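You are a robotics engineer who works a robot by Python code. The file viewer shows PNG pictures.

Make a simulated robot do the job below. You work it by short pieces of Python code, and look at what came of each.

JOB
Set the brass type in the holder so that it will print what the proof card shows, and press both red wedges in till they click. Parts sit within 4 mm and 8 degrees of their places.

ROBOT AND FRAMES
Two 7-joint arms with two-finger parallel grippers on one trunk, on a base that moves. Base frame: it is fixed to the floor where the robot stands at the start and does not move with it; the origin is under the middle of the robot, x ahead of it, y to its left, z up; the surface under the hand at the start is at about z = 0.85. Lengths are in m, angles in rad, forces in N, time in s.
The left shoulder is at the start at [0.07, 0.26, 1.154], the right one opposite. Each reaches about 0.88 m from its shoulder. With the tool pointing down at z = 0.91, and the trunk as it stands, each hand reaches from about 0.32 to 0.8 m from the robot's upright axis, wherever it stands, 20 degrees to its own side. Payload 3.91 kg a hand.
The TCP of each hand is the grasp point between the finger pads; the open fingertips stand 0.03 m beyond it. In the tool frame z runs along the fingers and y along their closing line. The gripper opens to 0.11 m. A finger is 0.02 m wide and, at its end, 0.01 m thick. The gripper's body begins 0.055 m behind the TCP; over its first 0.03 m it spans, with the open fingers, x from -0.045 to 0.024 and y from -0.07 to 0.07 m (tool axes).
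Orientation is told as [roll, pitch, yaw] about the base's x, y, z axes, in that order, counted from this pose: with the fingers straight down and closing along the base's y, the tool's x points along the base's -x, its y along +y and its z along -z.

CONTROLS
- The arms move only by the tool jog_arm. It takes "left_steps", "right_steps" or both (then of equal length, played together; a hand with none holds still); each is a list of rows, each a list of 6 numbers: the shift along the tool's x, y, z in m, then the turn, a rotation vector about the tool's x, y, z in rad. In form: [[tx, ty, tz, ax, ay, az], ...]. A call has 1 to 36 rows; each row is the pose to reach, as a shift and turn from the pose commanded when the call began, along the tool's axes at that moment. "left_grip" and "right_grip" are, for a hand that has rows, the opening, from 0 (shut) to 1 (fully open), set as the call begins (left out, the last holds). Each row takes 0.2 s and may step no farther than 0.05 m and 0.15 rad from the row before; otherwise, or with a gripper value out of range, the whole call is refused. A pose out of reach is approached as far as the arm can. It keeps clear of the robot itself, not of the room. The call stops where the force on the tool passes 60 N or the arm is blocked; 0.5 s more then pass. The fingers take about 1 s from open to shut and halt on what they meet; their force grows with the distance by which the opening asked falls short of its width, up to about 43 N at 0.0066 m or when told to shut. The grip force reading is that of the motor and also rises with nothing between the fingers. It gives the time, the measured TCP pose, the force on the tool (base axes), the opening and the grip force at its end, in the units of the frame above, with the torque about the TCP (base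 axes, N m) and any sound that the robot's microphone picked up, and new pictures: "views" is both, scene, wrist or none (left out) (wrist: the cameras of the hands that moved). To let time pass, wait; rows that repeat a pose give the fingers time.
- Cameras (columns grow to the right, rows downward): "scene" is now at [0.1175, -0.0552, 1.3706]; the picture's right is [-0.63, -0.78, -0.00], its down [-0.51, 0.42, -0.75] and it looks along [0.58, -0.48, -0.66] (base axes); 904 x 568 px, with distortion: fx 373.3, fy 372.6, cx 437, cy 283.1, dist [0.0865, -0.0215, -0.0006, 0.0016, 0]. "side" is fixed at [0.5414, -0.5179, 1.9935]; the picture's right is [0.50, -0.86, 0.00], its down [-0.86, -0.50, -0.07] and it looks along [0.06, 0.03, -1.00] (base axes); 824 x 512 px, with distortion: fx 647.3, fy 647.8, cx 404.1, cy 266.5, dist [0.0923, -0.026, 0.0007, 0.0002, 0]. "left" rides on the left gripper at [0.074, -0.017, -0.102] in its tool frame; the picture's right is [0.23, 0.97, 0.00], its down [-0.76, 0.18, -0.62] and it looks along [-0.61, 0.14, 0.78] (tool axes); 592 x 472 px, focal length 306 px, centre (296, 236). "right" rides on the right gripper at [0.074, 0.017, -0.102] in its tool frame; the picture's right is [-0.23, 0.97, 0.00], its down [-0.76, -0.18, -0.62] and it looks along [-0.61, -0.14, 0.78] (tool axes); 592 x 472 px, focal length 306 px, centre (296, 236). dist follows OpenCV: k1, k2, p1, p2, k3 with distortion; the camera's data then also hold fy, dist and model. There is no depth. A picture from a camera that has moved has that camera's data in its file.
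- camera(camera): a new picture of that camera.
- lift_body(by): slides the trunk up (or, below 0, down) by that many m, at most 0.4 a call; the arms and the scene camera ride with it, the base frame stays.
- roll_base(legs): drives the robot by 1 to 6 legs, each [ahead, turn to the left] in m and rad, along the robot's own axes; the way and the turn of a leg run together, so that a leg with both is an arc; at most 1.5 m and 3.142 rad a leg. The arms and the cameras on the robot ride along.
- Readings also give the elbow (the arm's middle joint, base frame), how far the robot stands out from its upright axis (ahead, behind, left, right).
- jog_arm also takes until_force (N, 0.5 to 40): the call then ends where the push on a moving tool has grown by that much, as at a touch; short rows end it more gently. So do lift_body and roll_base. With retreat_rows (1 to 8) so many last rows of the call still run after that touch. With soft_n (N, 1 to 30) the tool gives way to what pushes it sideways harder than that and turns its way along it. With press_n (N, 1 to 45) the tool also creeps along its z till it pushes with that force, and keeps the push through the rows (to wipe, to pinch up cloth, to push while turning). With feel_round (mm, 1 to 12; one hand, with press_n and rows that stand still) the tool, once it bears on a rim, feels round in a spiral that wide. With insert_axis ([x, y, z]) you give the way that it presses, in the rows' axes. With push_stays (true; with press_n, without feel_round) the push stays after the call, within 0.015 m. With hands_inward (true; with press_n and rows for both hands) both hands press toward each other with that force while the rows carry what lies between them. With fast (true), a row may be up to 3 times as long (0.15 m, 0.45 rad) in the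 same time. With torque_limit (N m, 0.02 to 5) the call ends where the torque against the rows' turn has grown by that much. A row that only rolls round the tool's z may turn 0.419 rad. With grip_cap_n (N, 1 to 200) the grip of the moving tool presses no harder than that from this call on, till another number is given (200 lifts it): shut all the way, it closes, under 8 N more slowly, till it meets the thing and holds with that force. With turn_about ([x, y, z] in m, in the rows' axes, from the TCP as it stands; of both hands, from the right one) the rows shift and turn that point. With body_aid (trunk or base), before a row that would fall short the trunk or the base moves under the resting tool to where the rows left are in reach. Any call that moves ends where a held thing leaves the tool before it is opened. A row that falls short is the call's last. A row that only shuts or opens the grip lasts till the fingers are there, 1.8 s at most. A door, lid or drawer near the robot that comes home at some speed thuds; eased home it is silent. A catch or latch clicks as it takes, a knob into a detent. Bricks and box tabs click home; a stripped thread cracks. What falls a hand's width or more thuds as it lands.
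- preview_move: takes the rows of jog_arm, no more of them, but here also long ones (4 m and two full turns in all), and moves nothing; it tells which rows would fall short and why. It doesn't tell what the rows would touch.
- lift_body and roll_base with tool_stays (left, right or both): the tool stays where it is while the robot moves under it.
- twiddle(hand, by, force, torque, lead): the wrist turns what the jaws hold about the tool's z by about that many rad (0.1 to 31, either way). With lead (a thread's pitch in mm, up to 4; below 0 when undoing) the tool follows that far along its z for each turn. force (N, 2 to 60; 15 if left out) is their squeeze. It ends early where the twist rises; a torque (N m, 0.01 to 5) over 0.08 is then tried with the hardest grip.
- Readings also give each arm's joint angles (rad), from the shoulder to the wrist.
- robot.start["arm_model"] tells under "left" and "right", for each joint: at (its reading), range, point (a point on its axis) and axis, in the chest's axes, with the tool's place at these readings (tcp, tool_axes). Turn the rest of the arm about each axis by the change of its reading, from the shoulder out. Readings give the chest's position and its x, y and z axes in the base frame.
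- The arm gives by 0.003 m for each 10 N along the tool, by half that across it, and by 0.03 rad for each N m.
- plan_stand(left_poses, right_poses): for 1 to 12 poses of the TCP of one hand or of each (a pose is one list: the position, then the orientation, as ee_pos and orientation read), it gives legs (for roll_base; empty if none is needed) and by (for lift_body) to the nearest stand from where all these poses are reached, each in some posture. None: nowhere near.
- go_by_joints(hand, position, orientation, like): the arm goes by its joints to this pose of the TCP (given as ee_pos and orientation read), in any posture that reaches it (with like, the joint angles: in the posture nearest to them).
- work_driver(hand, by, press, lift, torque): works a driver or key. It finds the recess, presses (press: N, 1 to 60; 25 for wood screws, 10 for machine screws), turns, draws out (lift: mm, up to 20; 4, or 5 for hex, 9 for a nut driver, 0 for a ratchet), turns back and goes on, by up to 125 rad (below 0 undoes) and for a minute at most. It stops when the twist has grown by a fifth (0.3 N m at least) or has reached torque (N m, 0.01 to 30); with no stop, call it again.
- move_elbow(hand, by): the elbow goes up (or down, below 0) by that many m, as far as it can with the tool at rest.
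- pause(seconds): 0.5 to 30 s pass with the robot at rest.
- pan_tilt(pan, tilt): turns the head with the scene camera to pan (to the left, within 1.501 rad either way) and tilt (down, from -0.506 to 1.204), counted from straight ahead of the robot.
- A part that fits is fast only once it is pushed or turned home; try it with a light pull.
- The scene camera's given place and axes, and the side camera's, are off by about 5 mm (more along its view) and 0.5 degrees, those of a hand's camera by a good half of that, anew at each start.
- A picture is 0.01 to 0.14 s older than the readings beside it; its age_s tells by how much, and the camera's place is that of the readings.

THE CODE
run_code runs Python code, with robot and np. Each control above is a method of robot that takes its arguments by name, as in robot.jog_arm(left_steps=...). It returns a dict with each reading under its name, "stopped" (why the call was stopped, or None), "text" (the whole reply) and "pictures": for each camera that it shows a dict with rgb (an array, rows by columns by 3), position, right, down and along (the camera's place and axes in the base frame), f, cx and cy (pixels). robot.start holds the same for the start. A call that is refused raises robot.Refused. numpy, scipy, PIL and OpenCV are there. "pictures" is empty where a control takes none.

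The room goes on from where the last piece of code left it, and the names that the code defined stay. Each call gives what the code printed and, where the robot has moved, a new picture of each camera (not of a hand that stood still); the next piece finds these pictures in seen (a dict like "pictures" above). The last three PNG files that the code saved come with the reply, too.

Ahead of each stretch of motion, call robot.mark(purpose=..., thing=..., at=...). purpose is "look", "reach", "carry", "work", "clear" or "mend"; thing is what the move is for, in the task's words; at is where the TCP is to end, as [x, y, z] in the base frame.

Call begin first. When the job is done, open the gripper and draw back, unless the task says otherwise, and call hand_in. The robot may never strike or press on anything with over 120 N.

Request:
begin()

```text
The code runs in /workdir/runs/start0.
t: 0.0
left_ee_pos: [0.4576, -0.0018, 1.209]
left_orientation: [0.0, 0.0, 0.003]
left_ft_force: [0.3, 0.1, -0.4]
left_moment: [-0.01, 0.01, 0.01]
left_grip_width: 0.1097
left_grasp_force: 0.1
left_joint angles: [2.655, -0.093, -2.185, 1.532, -0.838, 1.103, -3.005]
left_elbow: [0.262, 0.2007, 1.4772]
right_ee_pos: [0.3551, -0.5301, 1.2076]
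right_orientation: [0.0, 0.0, -0.001]
right_ft_force: [0.4, 0.0, 0.3]
right_moment: [0.02, 0.0, -0.01]
right_grip_width: 0.1098
right_grasp_force: 0.0
right_joint angles: [0.009, 2.541, -0.042, 1.789, -1.241, 0.93, 1.93]
right_elbow: [0.0976, -0.4739, 1.467]
trunk travel left (down, up): [-0.664, 0.276]
robot x, y, heading: [-0.0001, 0.002, 0.001]
stands out: [0.503, 0.284, 0.323, 0.6]
chest position: [-0.0, -0.0016, 1.1541]
chest axes: [[1.0, 0.0, -0.0001], [0.0, 1.0, 0.0002], [0.0001, -0.0002, 1.0]]
head pan, tilt: [-0.684, 0.719]
at 0 s; pictures: scene, right, left, side
```

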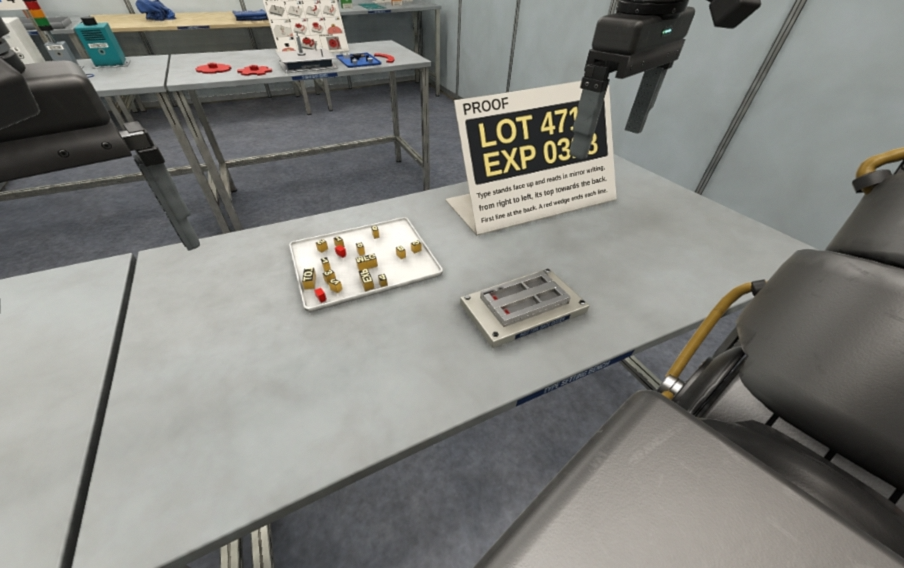

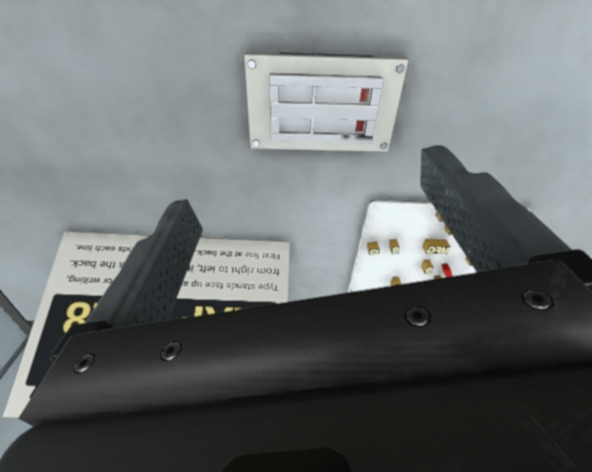

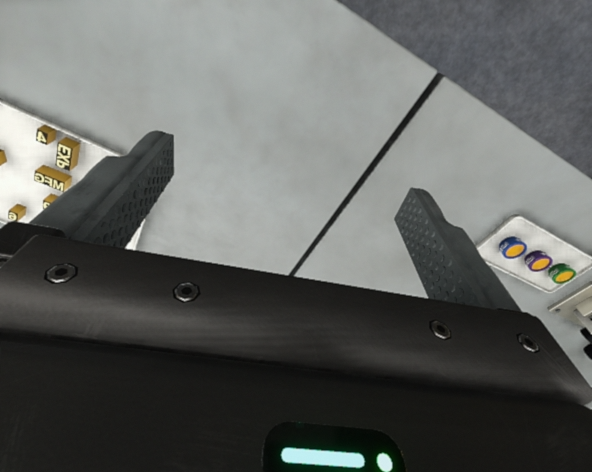

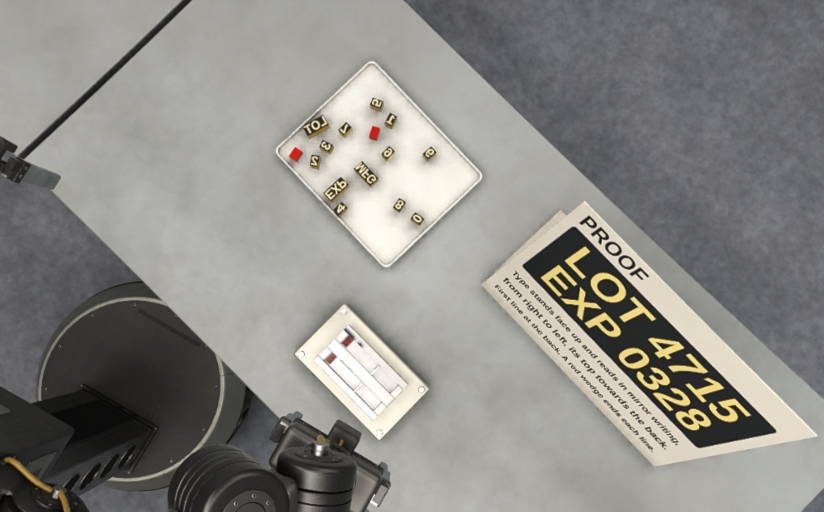

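```python
import cv2, numpy as np
from PIL import Image
print(robot.start.keys())
P=robot.start['pictures']
for k,v in P.items():
    print(k,{a:(b if a!='rgb' else b.shape) for a,b in v.items()})
def crop(img,x0,y0,x1,y1,s,name):
    c=img[y0:y1,x0:x1]
    c=cv2.resize(c,None,fx=s,fy=s,interpolation=cv2.INTER_CUBIC)
    Image.fromarray(c).save(name)
    return c
crop(P['side']['rgb'],265,50,495,280,5,'a.png')
crop(P['side']['rgb'],285,295,440,450,7,'b.png')
crop(P['right']['rgb'],235,40,420,165,7,'c.png')
print(robot.start['arm_model'])
```

```text
dict_keys(['stopped', 'text', 't', 'left_ee_pos', 'left_orientation', 'left_ft_force', 'left_moment', 'left_grip_width', 'left_grasp_force', 'left_joint angles', 'left_elbow', 'right_ee_pos', 'right_orientation', 'right_ft_force', 'right_moment', 'right_grip_width', 'right_grasp_force', 'right_joint angles', 'right_elbow', 'trunk travel left (down, up)', 'robot x, y, heading', 'stands out', 'chest position', 'chest axes', 'head pan, tilt', 'pictures', 'arm_model'])
scene {'position': array([ 0.1175, -0.0552,  1.3706]), 'right': array([-6.318e-01, -7.751e-01, -1.000e-04]), 'down': array([-0.5105,  0.4162, -0.7524]), 'along': array([ 0.5833, -0.4754, -0.6587]), 'f': 373.3, 'cx': 437.0, 'cy': 283.1, 'fy': 372.6, 'dist': array([ 0.0865, -0.0215, -0.0006,  0.0016,  0.    ]), 'model': 'radial', 'age_s': 0.051, 'rgb': (568, 904, 3)}
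right {'position': array([ 0.2808, -0.5118,  1.3112]), 'right': array([2.287e-01, 9.735e-01, 6.000e-04]), 'down': array([ 0.7613, -0.1792,  0.6231]), 'along': array([ 0.6067, -0.142 , -0.7821]), 'f': 306.1, 'cx': 296.0, 'cy': 236.0, 'age_s': 0.02, 'rgb': (472, 592, 3)}
left {'position': array([ 0.3827, -0.0173,  1.3118]), 'right': array([-0.2278,  0.9737,  0.001 ]), 'down': array([0.7617, 0.1775, 0.6232]), 'along': array([ 0.6066,  0.1428, -0.782 ]), 'f': 306.1, 'cx': 296.0, 'cy': 236.0, 'age_s': 0.036, 'rgb': (472, 592, 3)}
side {'position': array([ 0.5414, -0.5179,  1.9935]), 'right': array([ 0.5038, -0.8638,  0.    ]), 'down': array([-0.862 , -0.5027, -0.065 ]), 'along': array([ 0.0561,  0.0327, -0.9979]), 'f': 647.3, 'cx': 404.1, 'cy': 266.5, 'fy': 647.8, 'dist': array([ 0.0923, -0.026 ,  0.0007,  0.0002,  0.    ]), 'model': 'radial', 'age_s': 0.084, 'rgb': (512, 824, 3)}
{'left': {'at': [2.65534, -0.09233, -2.1848, 1.5331, -0.83723, 1.10287, -3.00511], 'range': [[-1.15192, 2.96706], [-0.40143, 2.56563], [-2.56563, 2.56563], [0.03491, 2.51327], [-1.46608, 1.46608], [-2.00713, 2.00713], [-3.00197, 3.00197]], 'point': [[0.0699, 0.188, 0.0], [0.0699, 0.2604, 0.0], [0.1227, 0.25, 0.1], [0.2606, 0.2004, 0.3228], [0.3885, 0.0089, 0.2803], [0.457, -0.0005, 0.2454], [0.457, -0.0005, 0.1904]], 'axis': [[0.0, -1.0, 0.0002], [-0.8842, 0.0001, 0.4671], [-0.4652, 0.0919, -0.8804], [0.7475, 0.5736, -0.335], [-0.447, 0.0612, -0.8924], [0.1355, 0.9908, 0.0001], [0.0, -0.0001, 1.0]], 'slides': [False, False, False, False, False, False, False], 'tcp': [0.457, -0.0004, 0.0554], 'tool_axes': [[-1.0, -0.0005, 0.0], [-0.0005, 1.0, 0.0001], [0.0, 0.0001, -1.0]]}, 'right': {'at': [0.0082, 2.5405, -0.04171, 1.78984, -1.24006, 0.93009, 1.93033], 'range': [[-1.15192, 2.96706], [-0.40143, 2.56563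], [-2.56563, 2.56563], [0.03491, 2.51327], [-1.46608, 1.46608], [-2.00713, 2.00713], [-3.00197, 3.00197]], 'point': [[0.0699, -0.1875, 0.0001], [0.0699, -0.2599, 0.0001], [0.0691, -0.3241, 0.0938], [0.0982, -0.4749, 0.3118], [0.3315, -0.4715, 0.2916], [0.3534, -0.5297, 0.2453], [0.3534, -0.5297, 0.1903]], 'axis': [[0.0, -1.0, 0.0002], [-1.0, 0.0, -0.0084], [-0.0069, -0.5654, 0.8248], [0.0371, 0.8241, 0.5652], [0.2103, -0.5593, 0.8018], [0.936, 0.3519, 0.0], [0.0001, -0.0002, -1.0]], 'slides': [False, False, False, False, False, False, False], 'tcp': [0.3534, -0.5298, 0.0553], 'tool_axes': [[-1.0, -0.0002, -0.0001], [-0.0002, 1.0, -0.0002], [0.0001, -0.0002, -1.0]]}}
at 0 s; pictures: a.png, b.png, c.png
```

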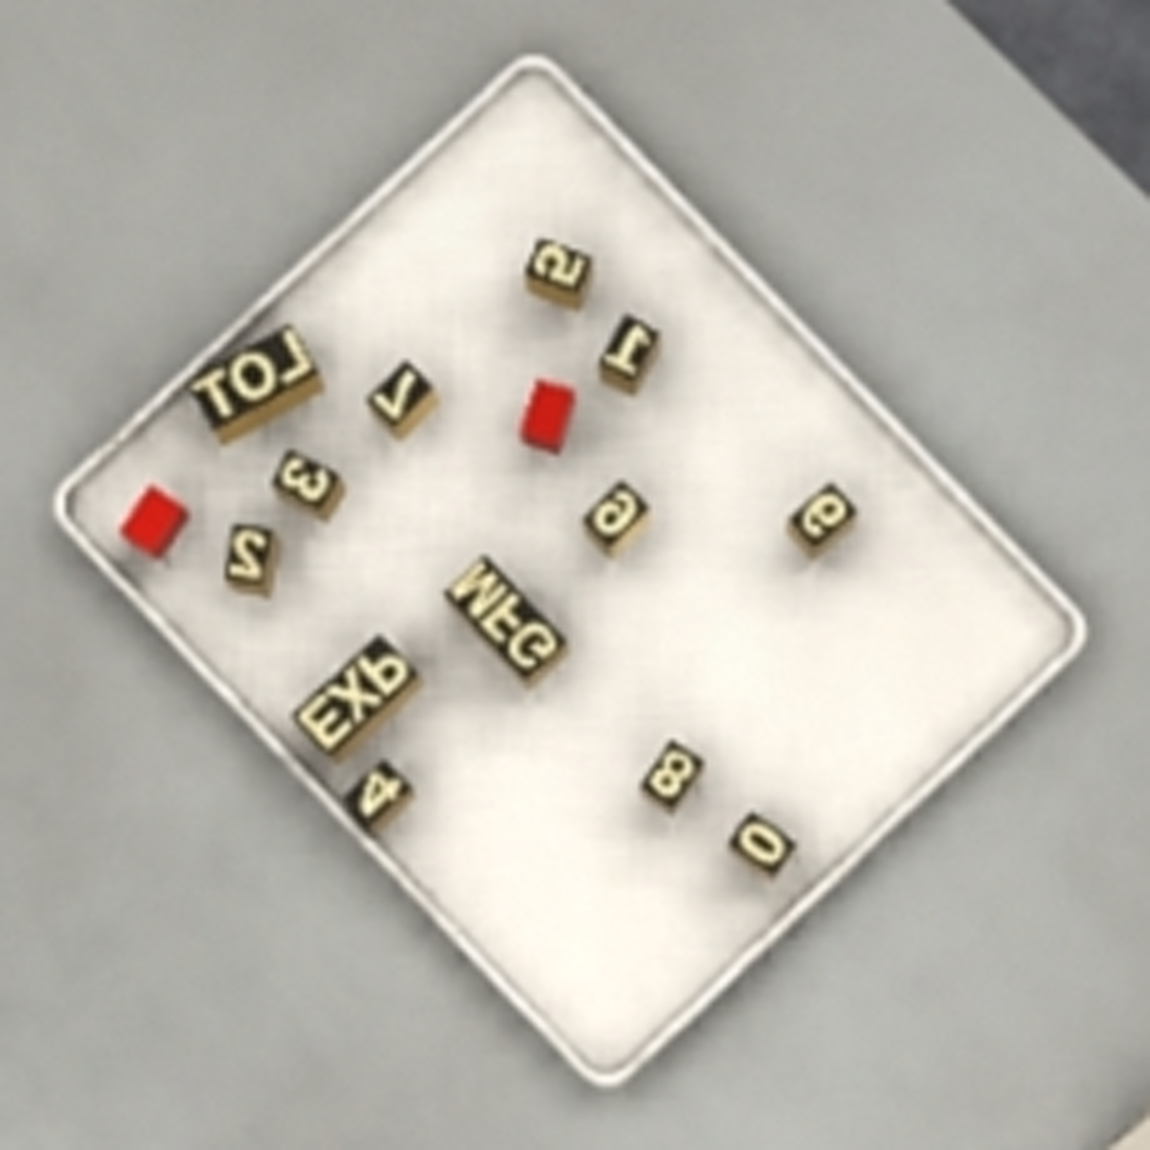

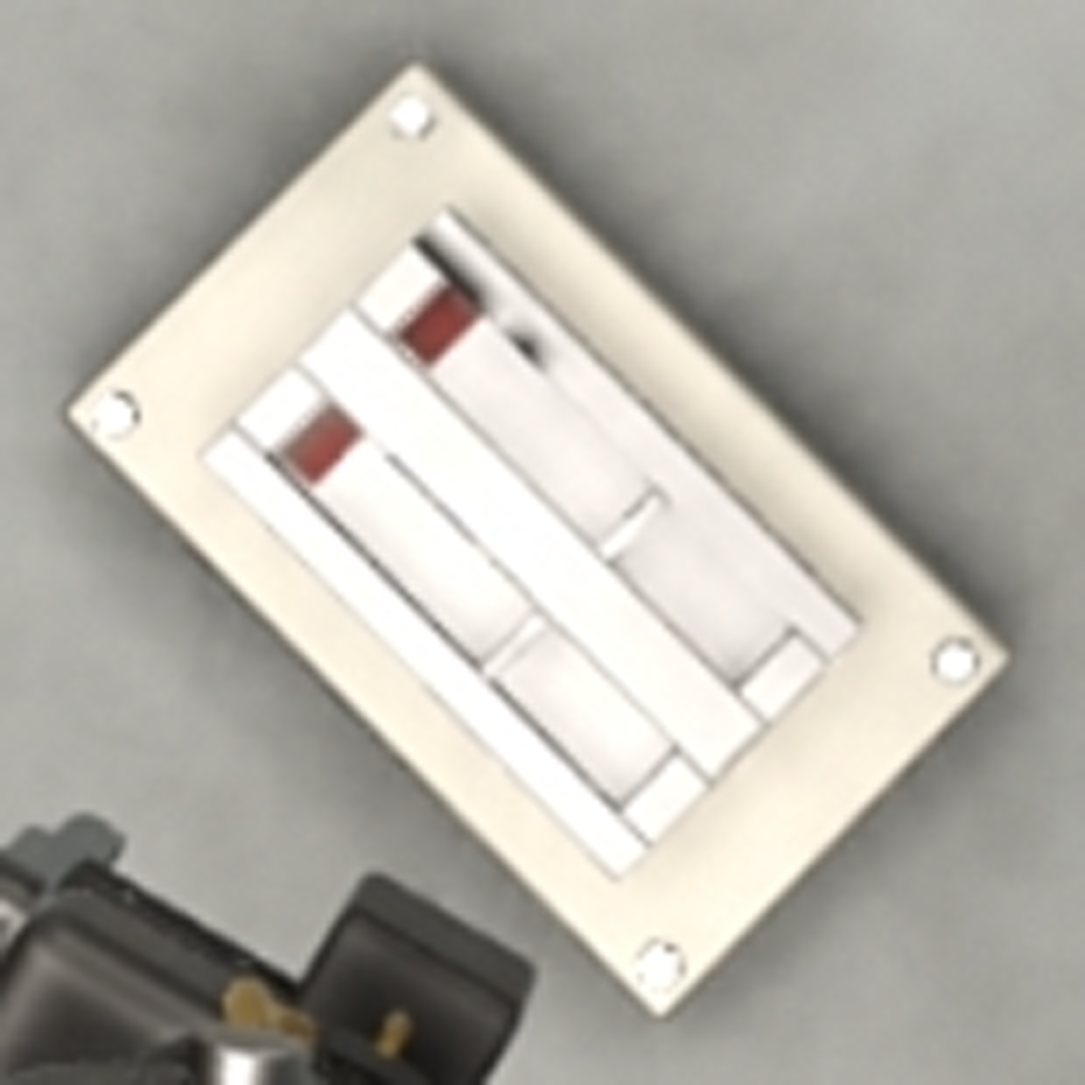

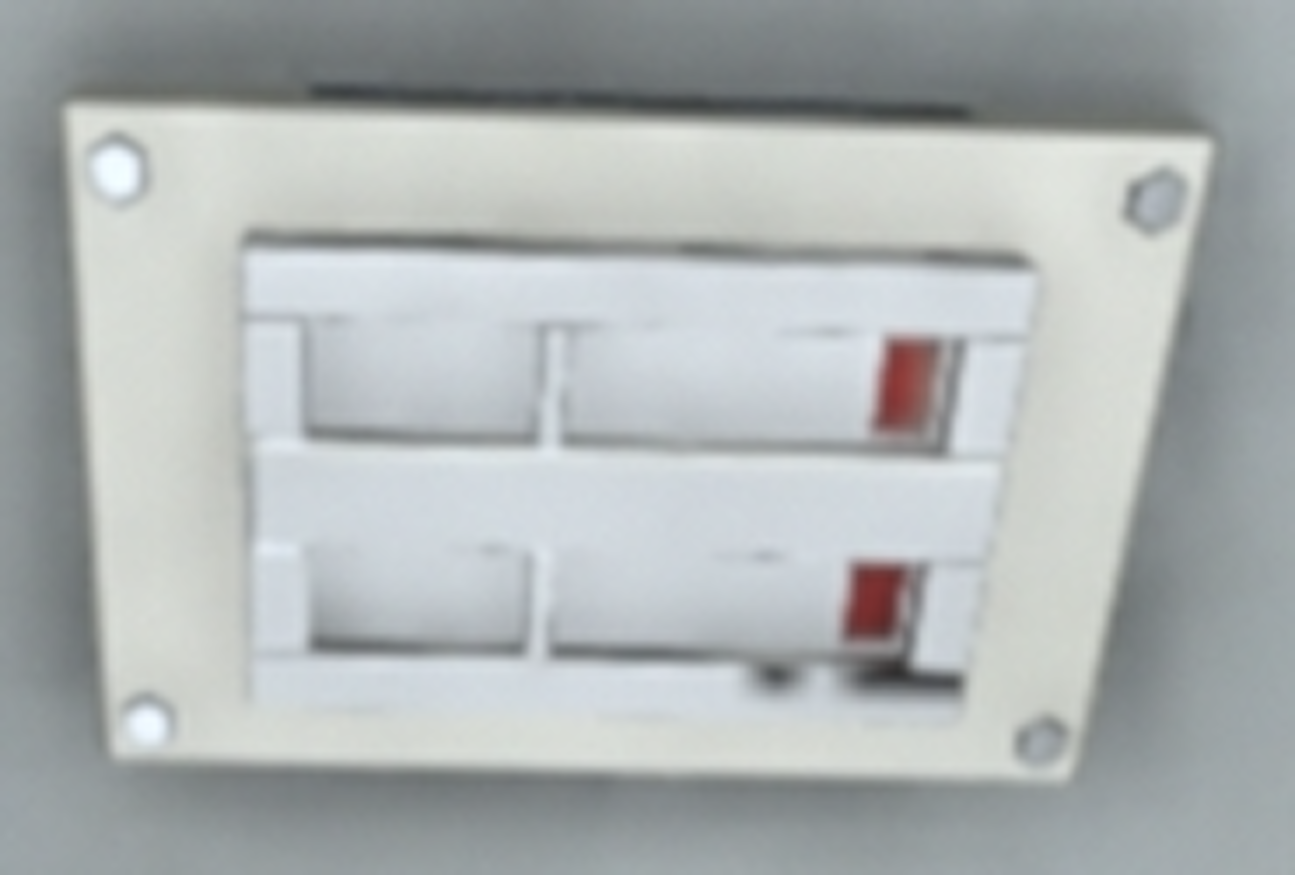

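```python
def ray(cam,u,v):
    if 'dist' in cam and cam.get('dist') is not None:
        K=np.array([[cam['f'],0,cam['cx']],[0,cam.get('fy',cam['f']),cam['cy']],[0,0,1]])
        p=cv2.undistortPoints(np.array([[[u,v]]],float),K,np.array(cam['dist'],float))[0,0]
    else:
        p=np.array([(u-cam['cx'])/cam['f'],(v-cam['cy'])/cam['f']])
    d=p[0]*np.array(cam['right'])+p[1]*np.array(cam['down'])+np.array(cam['along'])
    return np.array(cam['position'],float),d/np.linalg.norm(d)
def onz(cam,u,v,z):
    o,d=ray(cam,u,v); return o+d*(z-o[2])/d[2]
def proj(cam,X):
    X=np.atleast_2d(np.array(X,float))-np.array(cam['position'])
    x=X@np.array(cam['right']);y=X@np.array(cam['down']);z=X@np.array(cam['along'])
    a=x/z;b=y/z
    if 'dist' in cam and cam.get('dist') is not None:
        k1,k2,p1,p2,k3=cam['dist'];r2=a*a+b*b
        s=1+k1*r2+k2*r2*r2+k3*r2**3
        a,b=a*s+2*p1*a*b+p2*(r2+2*a*a), b*s+p1*(r2+2*b*b)+2*p2*a*b
    return np.stack([cam['cx']+cam['f']*a,cam['cy']+cam.get('fy',cam['f'])*b],-1)
def tri(*obs):
    A=np.zeros((3,3));b=np.zeros(3);R=[]
    for cam,u,v in obs:
        o,d=ray(cam,u,v);M=np.eye(3)-np.outer(d,d);A+=M;b+=M@o;R.append((o,M))
    X=np.linalg.solve(A,b)
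    return X,[round(float(np.linalg.norm(M@(X-o))),4) for o,M in R]
crop(P['side']['rgb'],470,190,824,480,3.5,'a.png')
crop(P['scene']['rgb'],450,255,600,355,8,'b.png')
crop(P['scene']['rgb'],280,210,450,320,8,'c.png')
S=P['side'];R=P['right'];C=P['scene']
def f7(x,y,x0,y0,s): return x0+(x+.5)/s-.5,y0+(y+.5)/s-.5
# screws
side_s=[(410,115),(953,660),(660,966),(118,413)]
right_s=[(1042,741),(147,722),(118,168),(1156,200)]
for a,b in zip(side_s,right_s):
    print(tri((S,*f7(*a,285,295,7)),(R,*f7(*b,235,40,7))))
```

```text
(array([ 0.48457935, -0.4273123 ,  0.87108841]), [0.0016, 0.0016])
(array([ 0.43770771, -0.61087983,  0.86797795]), [0.0006, 0.0006])
(array([ 0.33772455, -0.58560432,  0.86182377]), [0.0014, 0.0014])
(array([ 0.38579588, -0.40223691,  0.87222001]), [0.0023, 0.0023])
at 0 s; pictures: a.png, b.png, c.png
```

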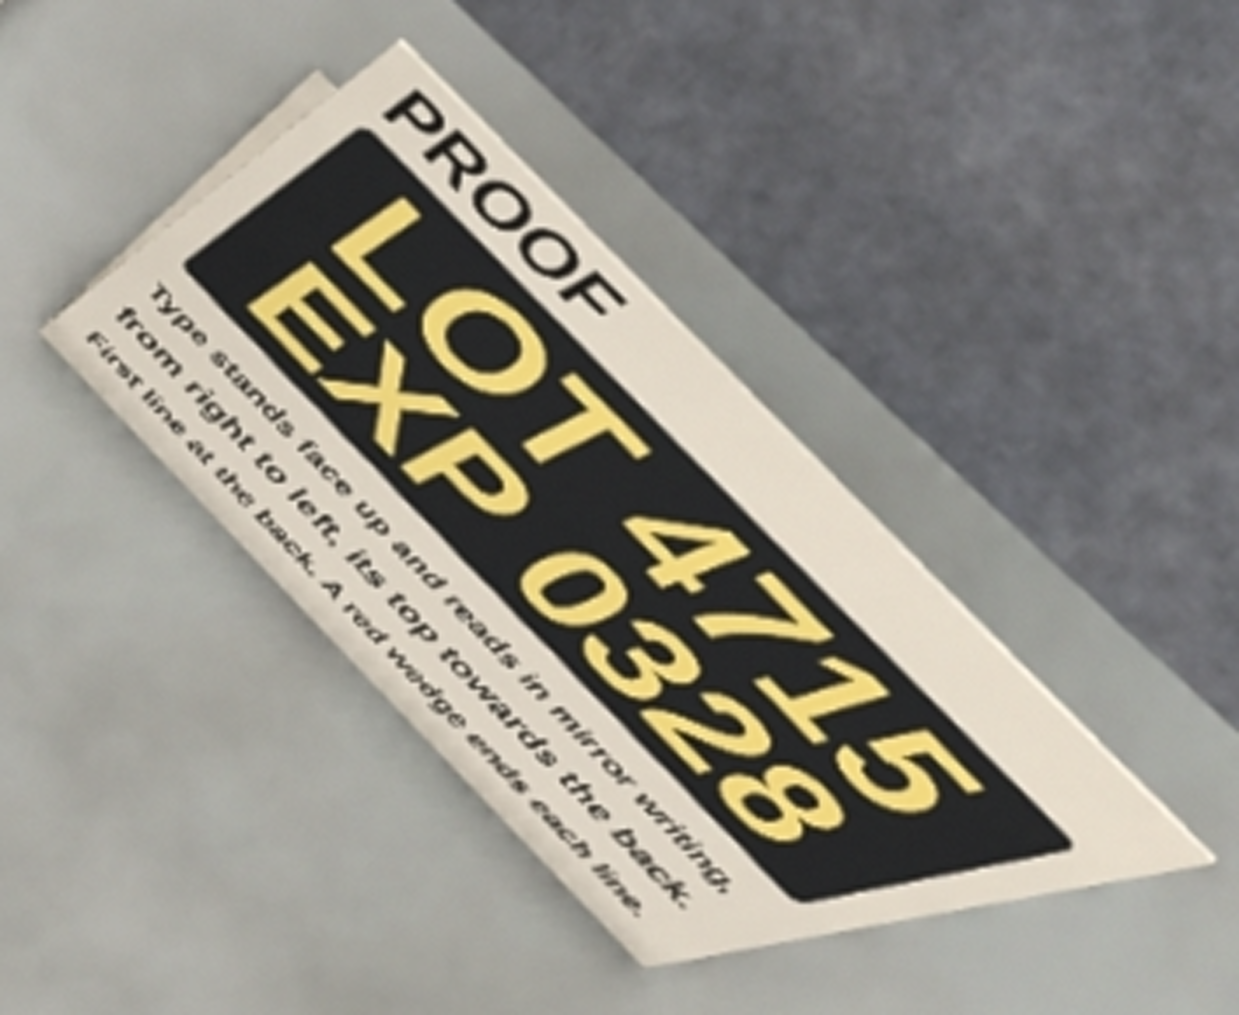

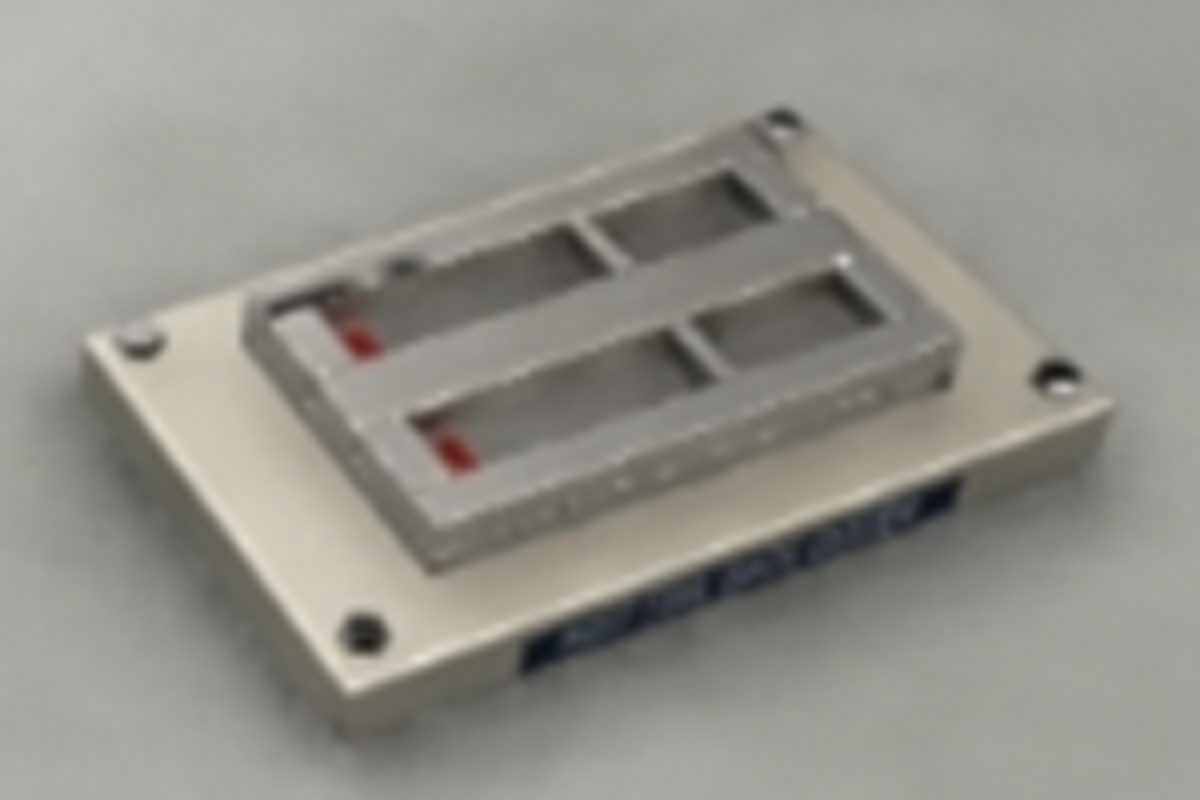

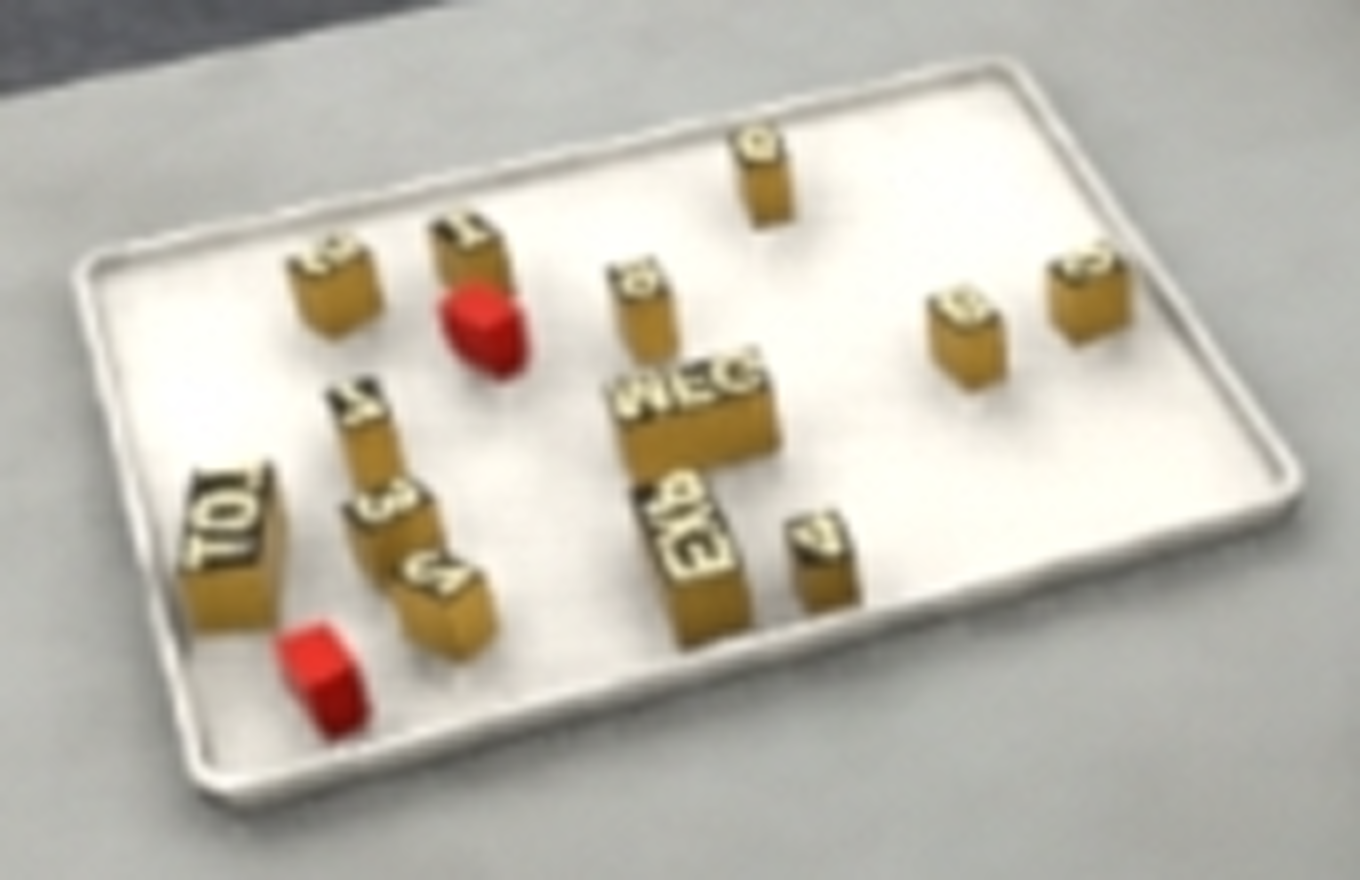

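```python
def avg(camname,n=6):
    ims=[];
    for i in range(n):
        r=robot.camera(camera=camname); c=r['pictures'][camname]; ims.append(c['rgb'].astype(np.float32))
    c=dict(c); c['rgb']=np.clip(np.mean(ims,0)+.5,0,255).astype(np.uint8)
    return c
S=avg('side');C=avg('scene');R0=avg('right');L0=avg('left')
r=robot.camera(camera='side');print(r['text'])
def ortho(cam,cx,cy,z,w,h,res,yaw=0.0,name=None,grid=0.01,draw=True):
    # picture up = direction yaw ; picture left = yaw+90
    W=int(w/res);H=int(h/res)
    ex=np.array([np.cos(yaw),np.sin(yaw),0]);ey=np.array([-np.sin(yaw),np.cos(yaw),0])
    jj,ii=np.meshgrid(np.arange(W),np.arange(H))
    X=np.array([cx,cy,z])+((H/2-ii)*res)[...,None]*ex+((W/2-jj)*res)[...,None]*ey
    uv=proj(cam,X.reshape(-1,3)).reshape(H,W,2).astype(np.float32)
    im=cv2.remap(cam['rgb'],uv[...,0],uv[...,1],cv2.INTER_CUBIC)
    if draw and grid:
        im=im.copy()
        n=int(max(w,h)/grid/2)+1
        for a in range(-n,n+1):
            for b in range(-n,n+1):
                p=(int(round(W/2-b*grid/res)),int(round(H/2-a*grid/res)))
                cv2.circle(im,p,2 if (a or b) else 4,(0,120,255),-1)
    if name: Image.fromarray(im).save(name)
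    return im
# triangulate top faces
sidept={'5':(558,265),'1':(630,347),'w2':(548,413),'6':(616,513),'9':(822,516),'LOT':(252,377),'7':(400,393),'3':(305,480),'2':(247,556),'w1':(152,519),'MFG':(505,615),'EXP':(353,694),'4':(377,793),'8':(671,774),'0':(761,843)}
scpt={'5':(328,255),'1':(463,226),'w2':(479,304),'6':(637,277),'9':(757,142),'LOT':(226,517),'7':(357,399),'3':(386,503),'2':(437,573),'w1':(311,647),'MFG':(687,387),'EXP':(683,526),'4':(817,534),'8':(963,305),'0':(1087,263)}
for k in sidept:
    X,e=tri((S,*f7(*sidept[k],265,50,5)),(C,*f7(*scpt[k],280,210,8)))
    print(k,X.round(4),e)
for a,b,c in zip(side_s,right_s,[(140,338),(782,122),(1058,378),(364,634)]):
    print(tri((S,*f7(*a,285,295,7)),(R0,*f7(*b,235,40,7)),(C,*f7(*c,450,255,8))))
ortho(S,0.73,-0.3,0.88,0.36,0.30,0.0003,yaw=-0.25,name='a.png')
ortho(R0,0.411,-0.506,0.88,0.24,0.16,0.0002,yaw=-0.25,name='b.png')
ortho(S,0.411,-0.506,0.88,0.24,0.16,0.0002,yaw=-0.25,name='c.png')
```

```text
taken
5 [ 0.8266 -0.295   0.8819] [0.0008, 0.0008]
1 [ 0.8144 -0.331   0.8828] [0.0011, 0.0011]
w2 [ 0.7806 -0.3175  0.8805] [0.0012, 0.0012]
6 [ 0.7616 -0.3563  0.883 ] [0.0009, 0.0009]
9 [ 0.7966 -0.4183  0.8848] [0.0014, 0.0014]
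LOT [ 0.7389 -0.2232  0.8801] [0.0003, 0.0003]
7 [ 0.7599 -0.2705  0.8824] [0.0007, 0.0007]
3 [ 0.7174 -0.257   0.8808] [0.0009, 0.0009]
2 [ 0.684  -0.2536  0.8814] [0.0005, 0.0005]
w1 [ 0.6789 -0.2181  0.8805] [0.0011, 0.0011]
MFG [ 0.7114 -0.3413  0.8813] [0.0004, 0.0004]
EXP [ 0.661  -0.3099  0.8819] [0.0004, 0.0004]
4 [ 0.6357 -0.3343  0.8828] [0.0009, 0.0009]
8 [ 0.6925 -0.4189  0.8837] [0.0008, 0.0008]
0 [ 0.6875 -0.4578  0.8834] [0.0008, 0.0008]
(array([ 0.48379102, -0.42843816,  0.8786834 ]), [0.0019, 0.0031, 0.0016])
(array([ 0.43728156, -0.60923945,  0.88050234]), [0.0018, 0.0039, 0.0025])
(array([ 0.3388658 , -0.58382469,  0.87960719]), [0.0026, 0.0038, 0.0016])
(array([ 0.38586114, -0.40337684,  0.87845034]), [0.0024, 0.0029, 0.0008])
at 0 s; pictures: a.png, b.png, c.png
```

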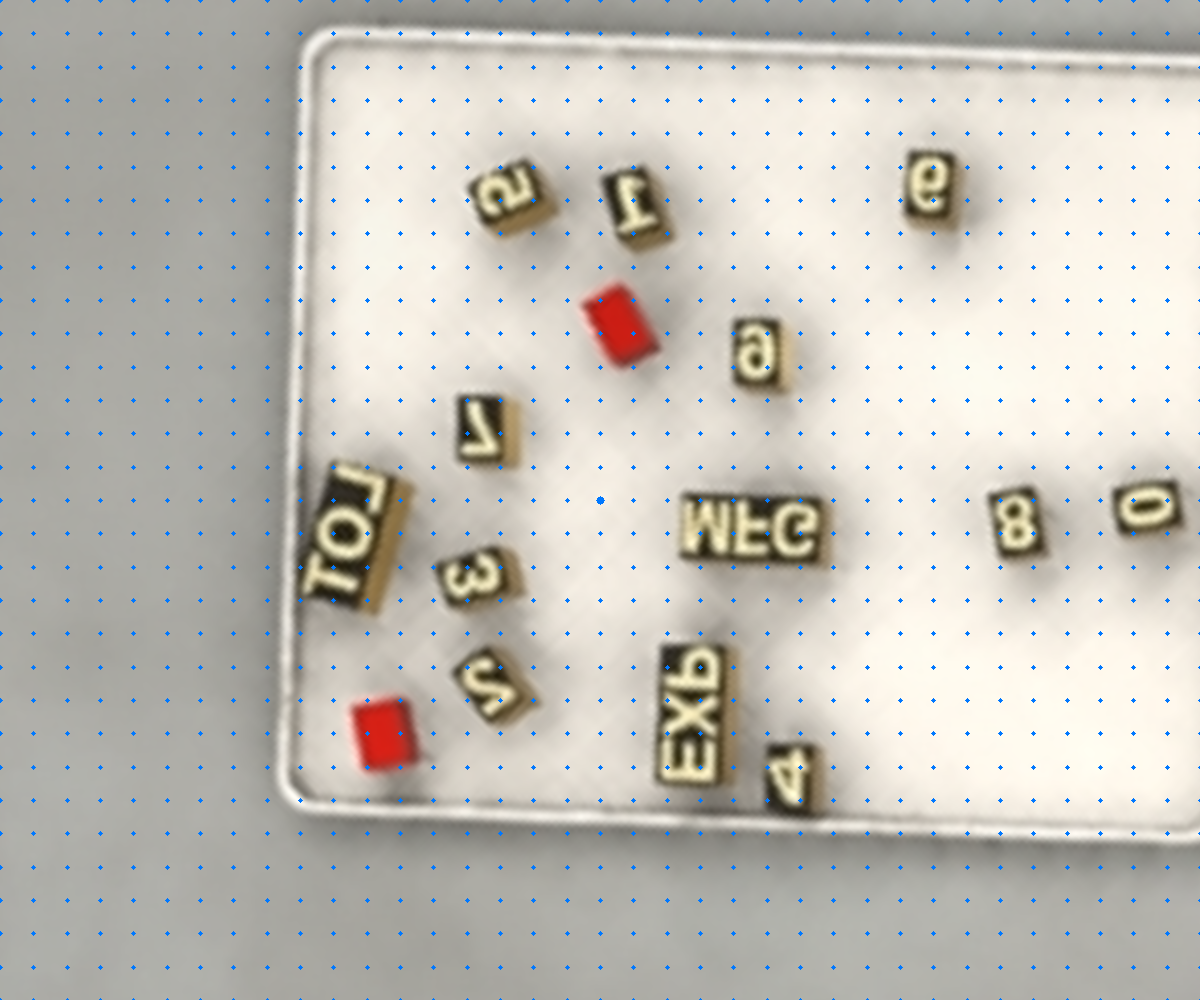

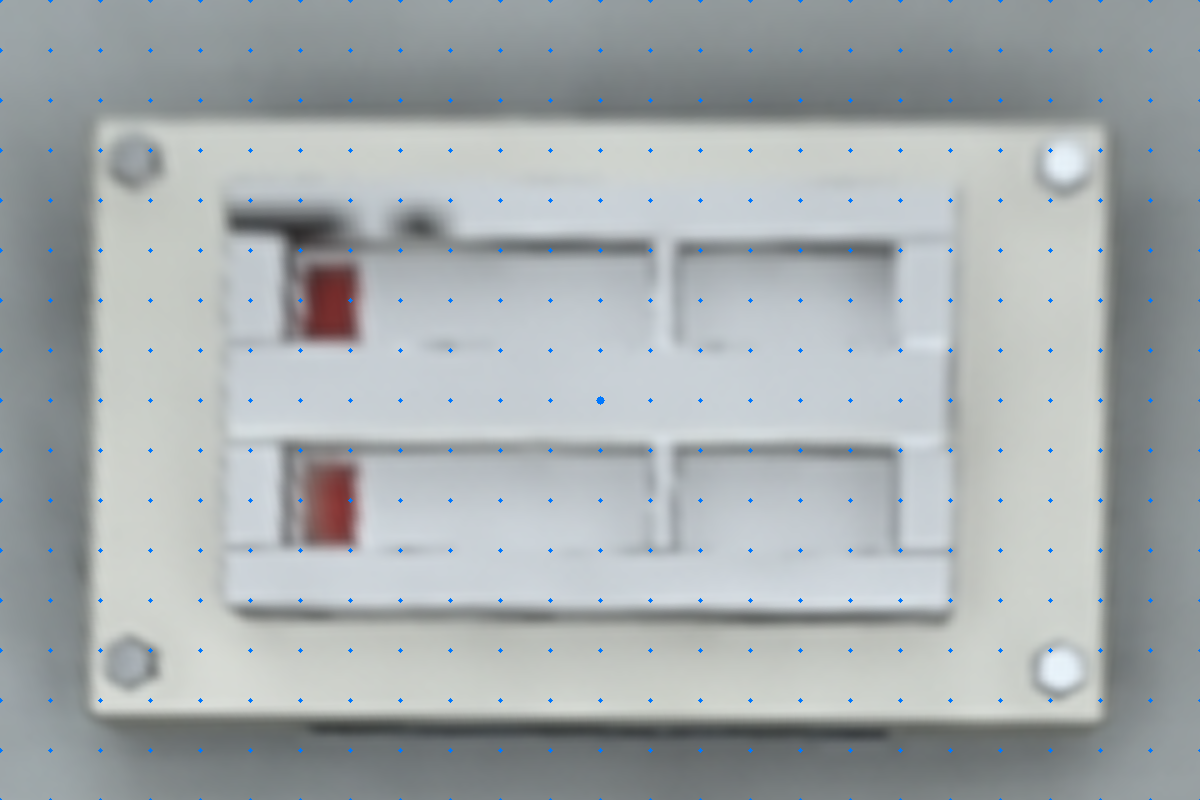

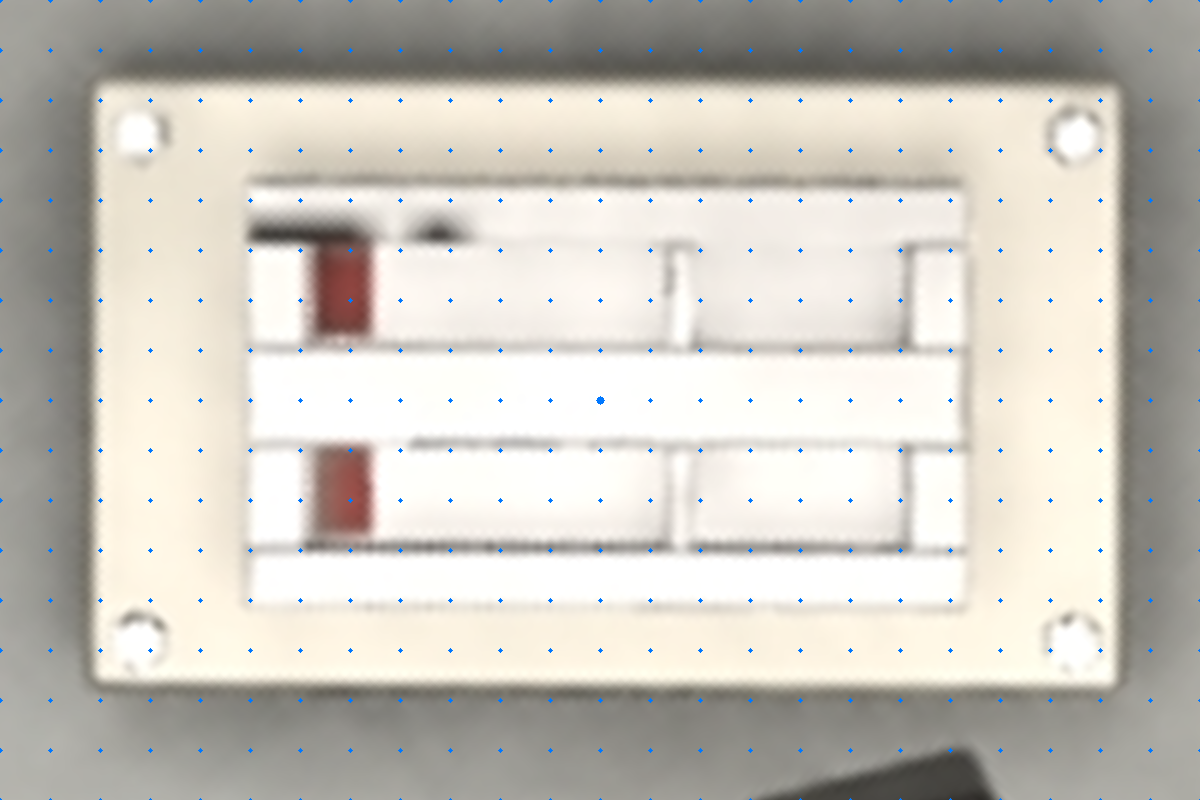

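```python
for uv in [(55,192),(160,298),(270,410),(403,0),(600,200)]:
    print(uv,onz(S,*uv,0.85).round(3))
for uv in [(160,567),(515,405),(633,352),(740,305),(135,252),(60,567),(812,248),(615,157)]:
    print('sc',uv,onz(C,*uv,0.85).round(3))
for z in (0,0.1,0.2,0.3):
    print(z,proj(S,[[0,0,z]]).round(1), onz(S,38,385,z).round(3), onz(S,140,281,z).round(3), onz(S,155,432,z).round(3), onz(S,85,388,z).round(3))
print('card',tri((S,585,201),(C,454,100)),tri((S,482,285),(C,477,234)),tri((S,654,465),(C,618,198)))
HY=-0.255
th={'LOT':73,'4':180,'7':180,'1':198,'5':-65,'EXP':-92,'0':100,'3':105,'2':218,'8':10,'w1':10,'w2':28}
pos0={k:tri((S,*f7(*sidept[k],265,50,5)),(C,*f7(*scpt[k],280,210,8)))[0] for k in sidept}
wrap=lambda a:(a+np.pi)%(2*np.pi)-np.pi
poses=[[*pos0[k][:2],0.90,0,0,wrap(HY+np.pi/2+np.radians(th[k]))] for k in ['LOT','4','7','1','5','EXP','0','2','w1']]
poses+=[[0.42,-0.55,0.915,0,0,HY+np.pi/2],[0.40,-0.45,0.915,0,0,HY+np.pi/2],[0.38,-0.54,0.98,0,0,HY+np.pi/2]]
r=robot.plan_stand(right_poses=[[float(x) for x in p] for p in poses]);print(r['text'])
crop(S['rgb'],0,250,420,512,3,'a.png')
```

```text
(55, 192) [0.412 0.11  0.85 ]
(160, 298) [ 0.344 -0.14   0.85 ]
(270, 410) [ 0.274 -0.405  0.85 ]
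(403, 0) [ 1.018 -0.238  0.85 ]
(600, 200) [ 0.882 -0.72   0.85 ]
sc (160, 567) [0.404 0.104 0.85 ]
sc (515, 405) [ 0.284 -0.344  0.85 ]
sc (633, 352) [ 0.227 -0.577  0.85 ]
sc (740, 305) [ 0.166 -0.836  0.85 ]
sc (135, 252) [1.087 0.026 0.85 ]
sc (60, 567) [0.474 0.185 0.85 ]
sc (812, 248) [ 0.146 -1.147  0.85 ]
sc (615, 157) [ 0.698 -1.286  0.85 ]
0 [[164.8 378.3]] [-0.198  0.309  0.   ] [0.211 0.219 0.   ] [-0.148 -0.06   0.   ] [-0.139  0.187  0.   ]
0.1 [[151.8 382.1]] [-0.161  0.267  0.1  ] [0.228 0.182 0.1  ] [-0.113 -0.083  0.1  ] [-0.105  0.152  0.1  ]
0.2 [[137.2 386.4]] [-0.124  0.226  0.2  ] [0.244 0.145 0.2  ] [-0.078 -0.106  0.2  ] [-0.071  0.116  0.2  ]
0.3 [[120.8 391.2]] [-0.087  0.184  0.3  ] [0.261 0.108 0.3  ] [-0.044 -0.129  0.3  ] [-0.037  0.081  0.3  ]
card (array([ 0.79099046, -0.65433584,  1.12106194]), [0.0016, 0.0016]) (array([ 0.64670487, -0.61366959,  0.86129136]), [0.0014, 0.0014]) (array([ 0.52655502, -1.01118275,  0.86765691]), [0.0018, 0.0018])
legs: [[0.15, 0.0], [0.0, 0.262]]
by: 0.1
at 0 s; pictures: scene, side, a.png
```

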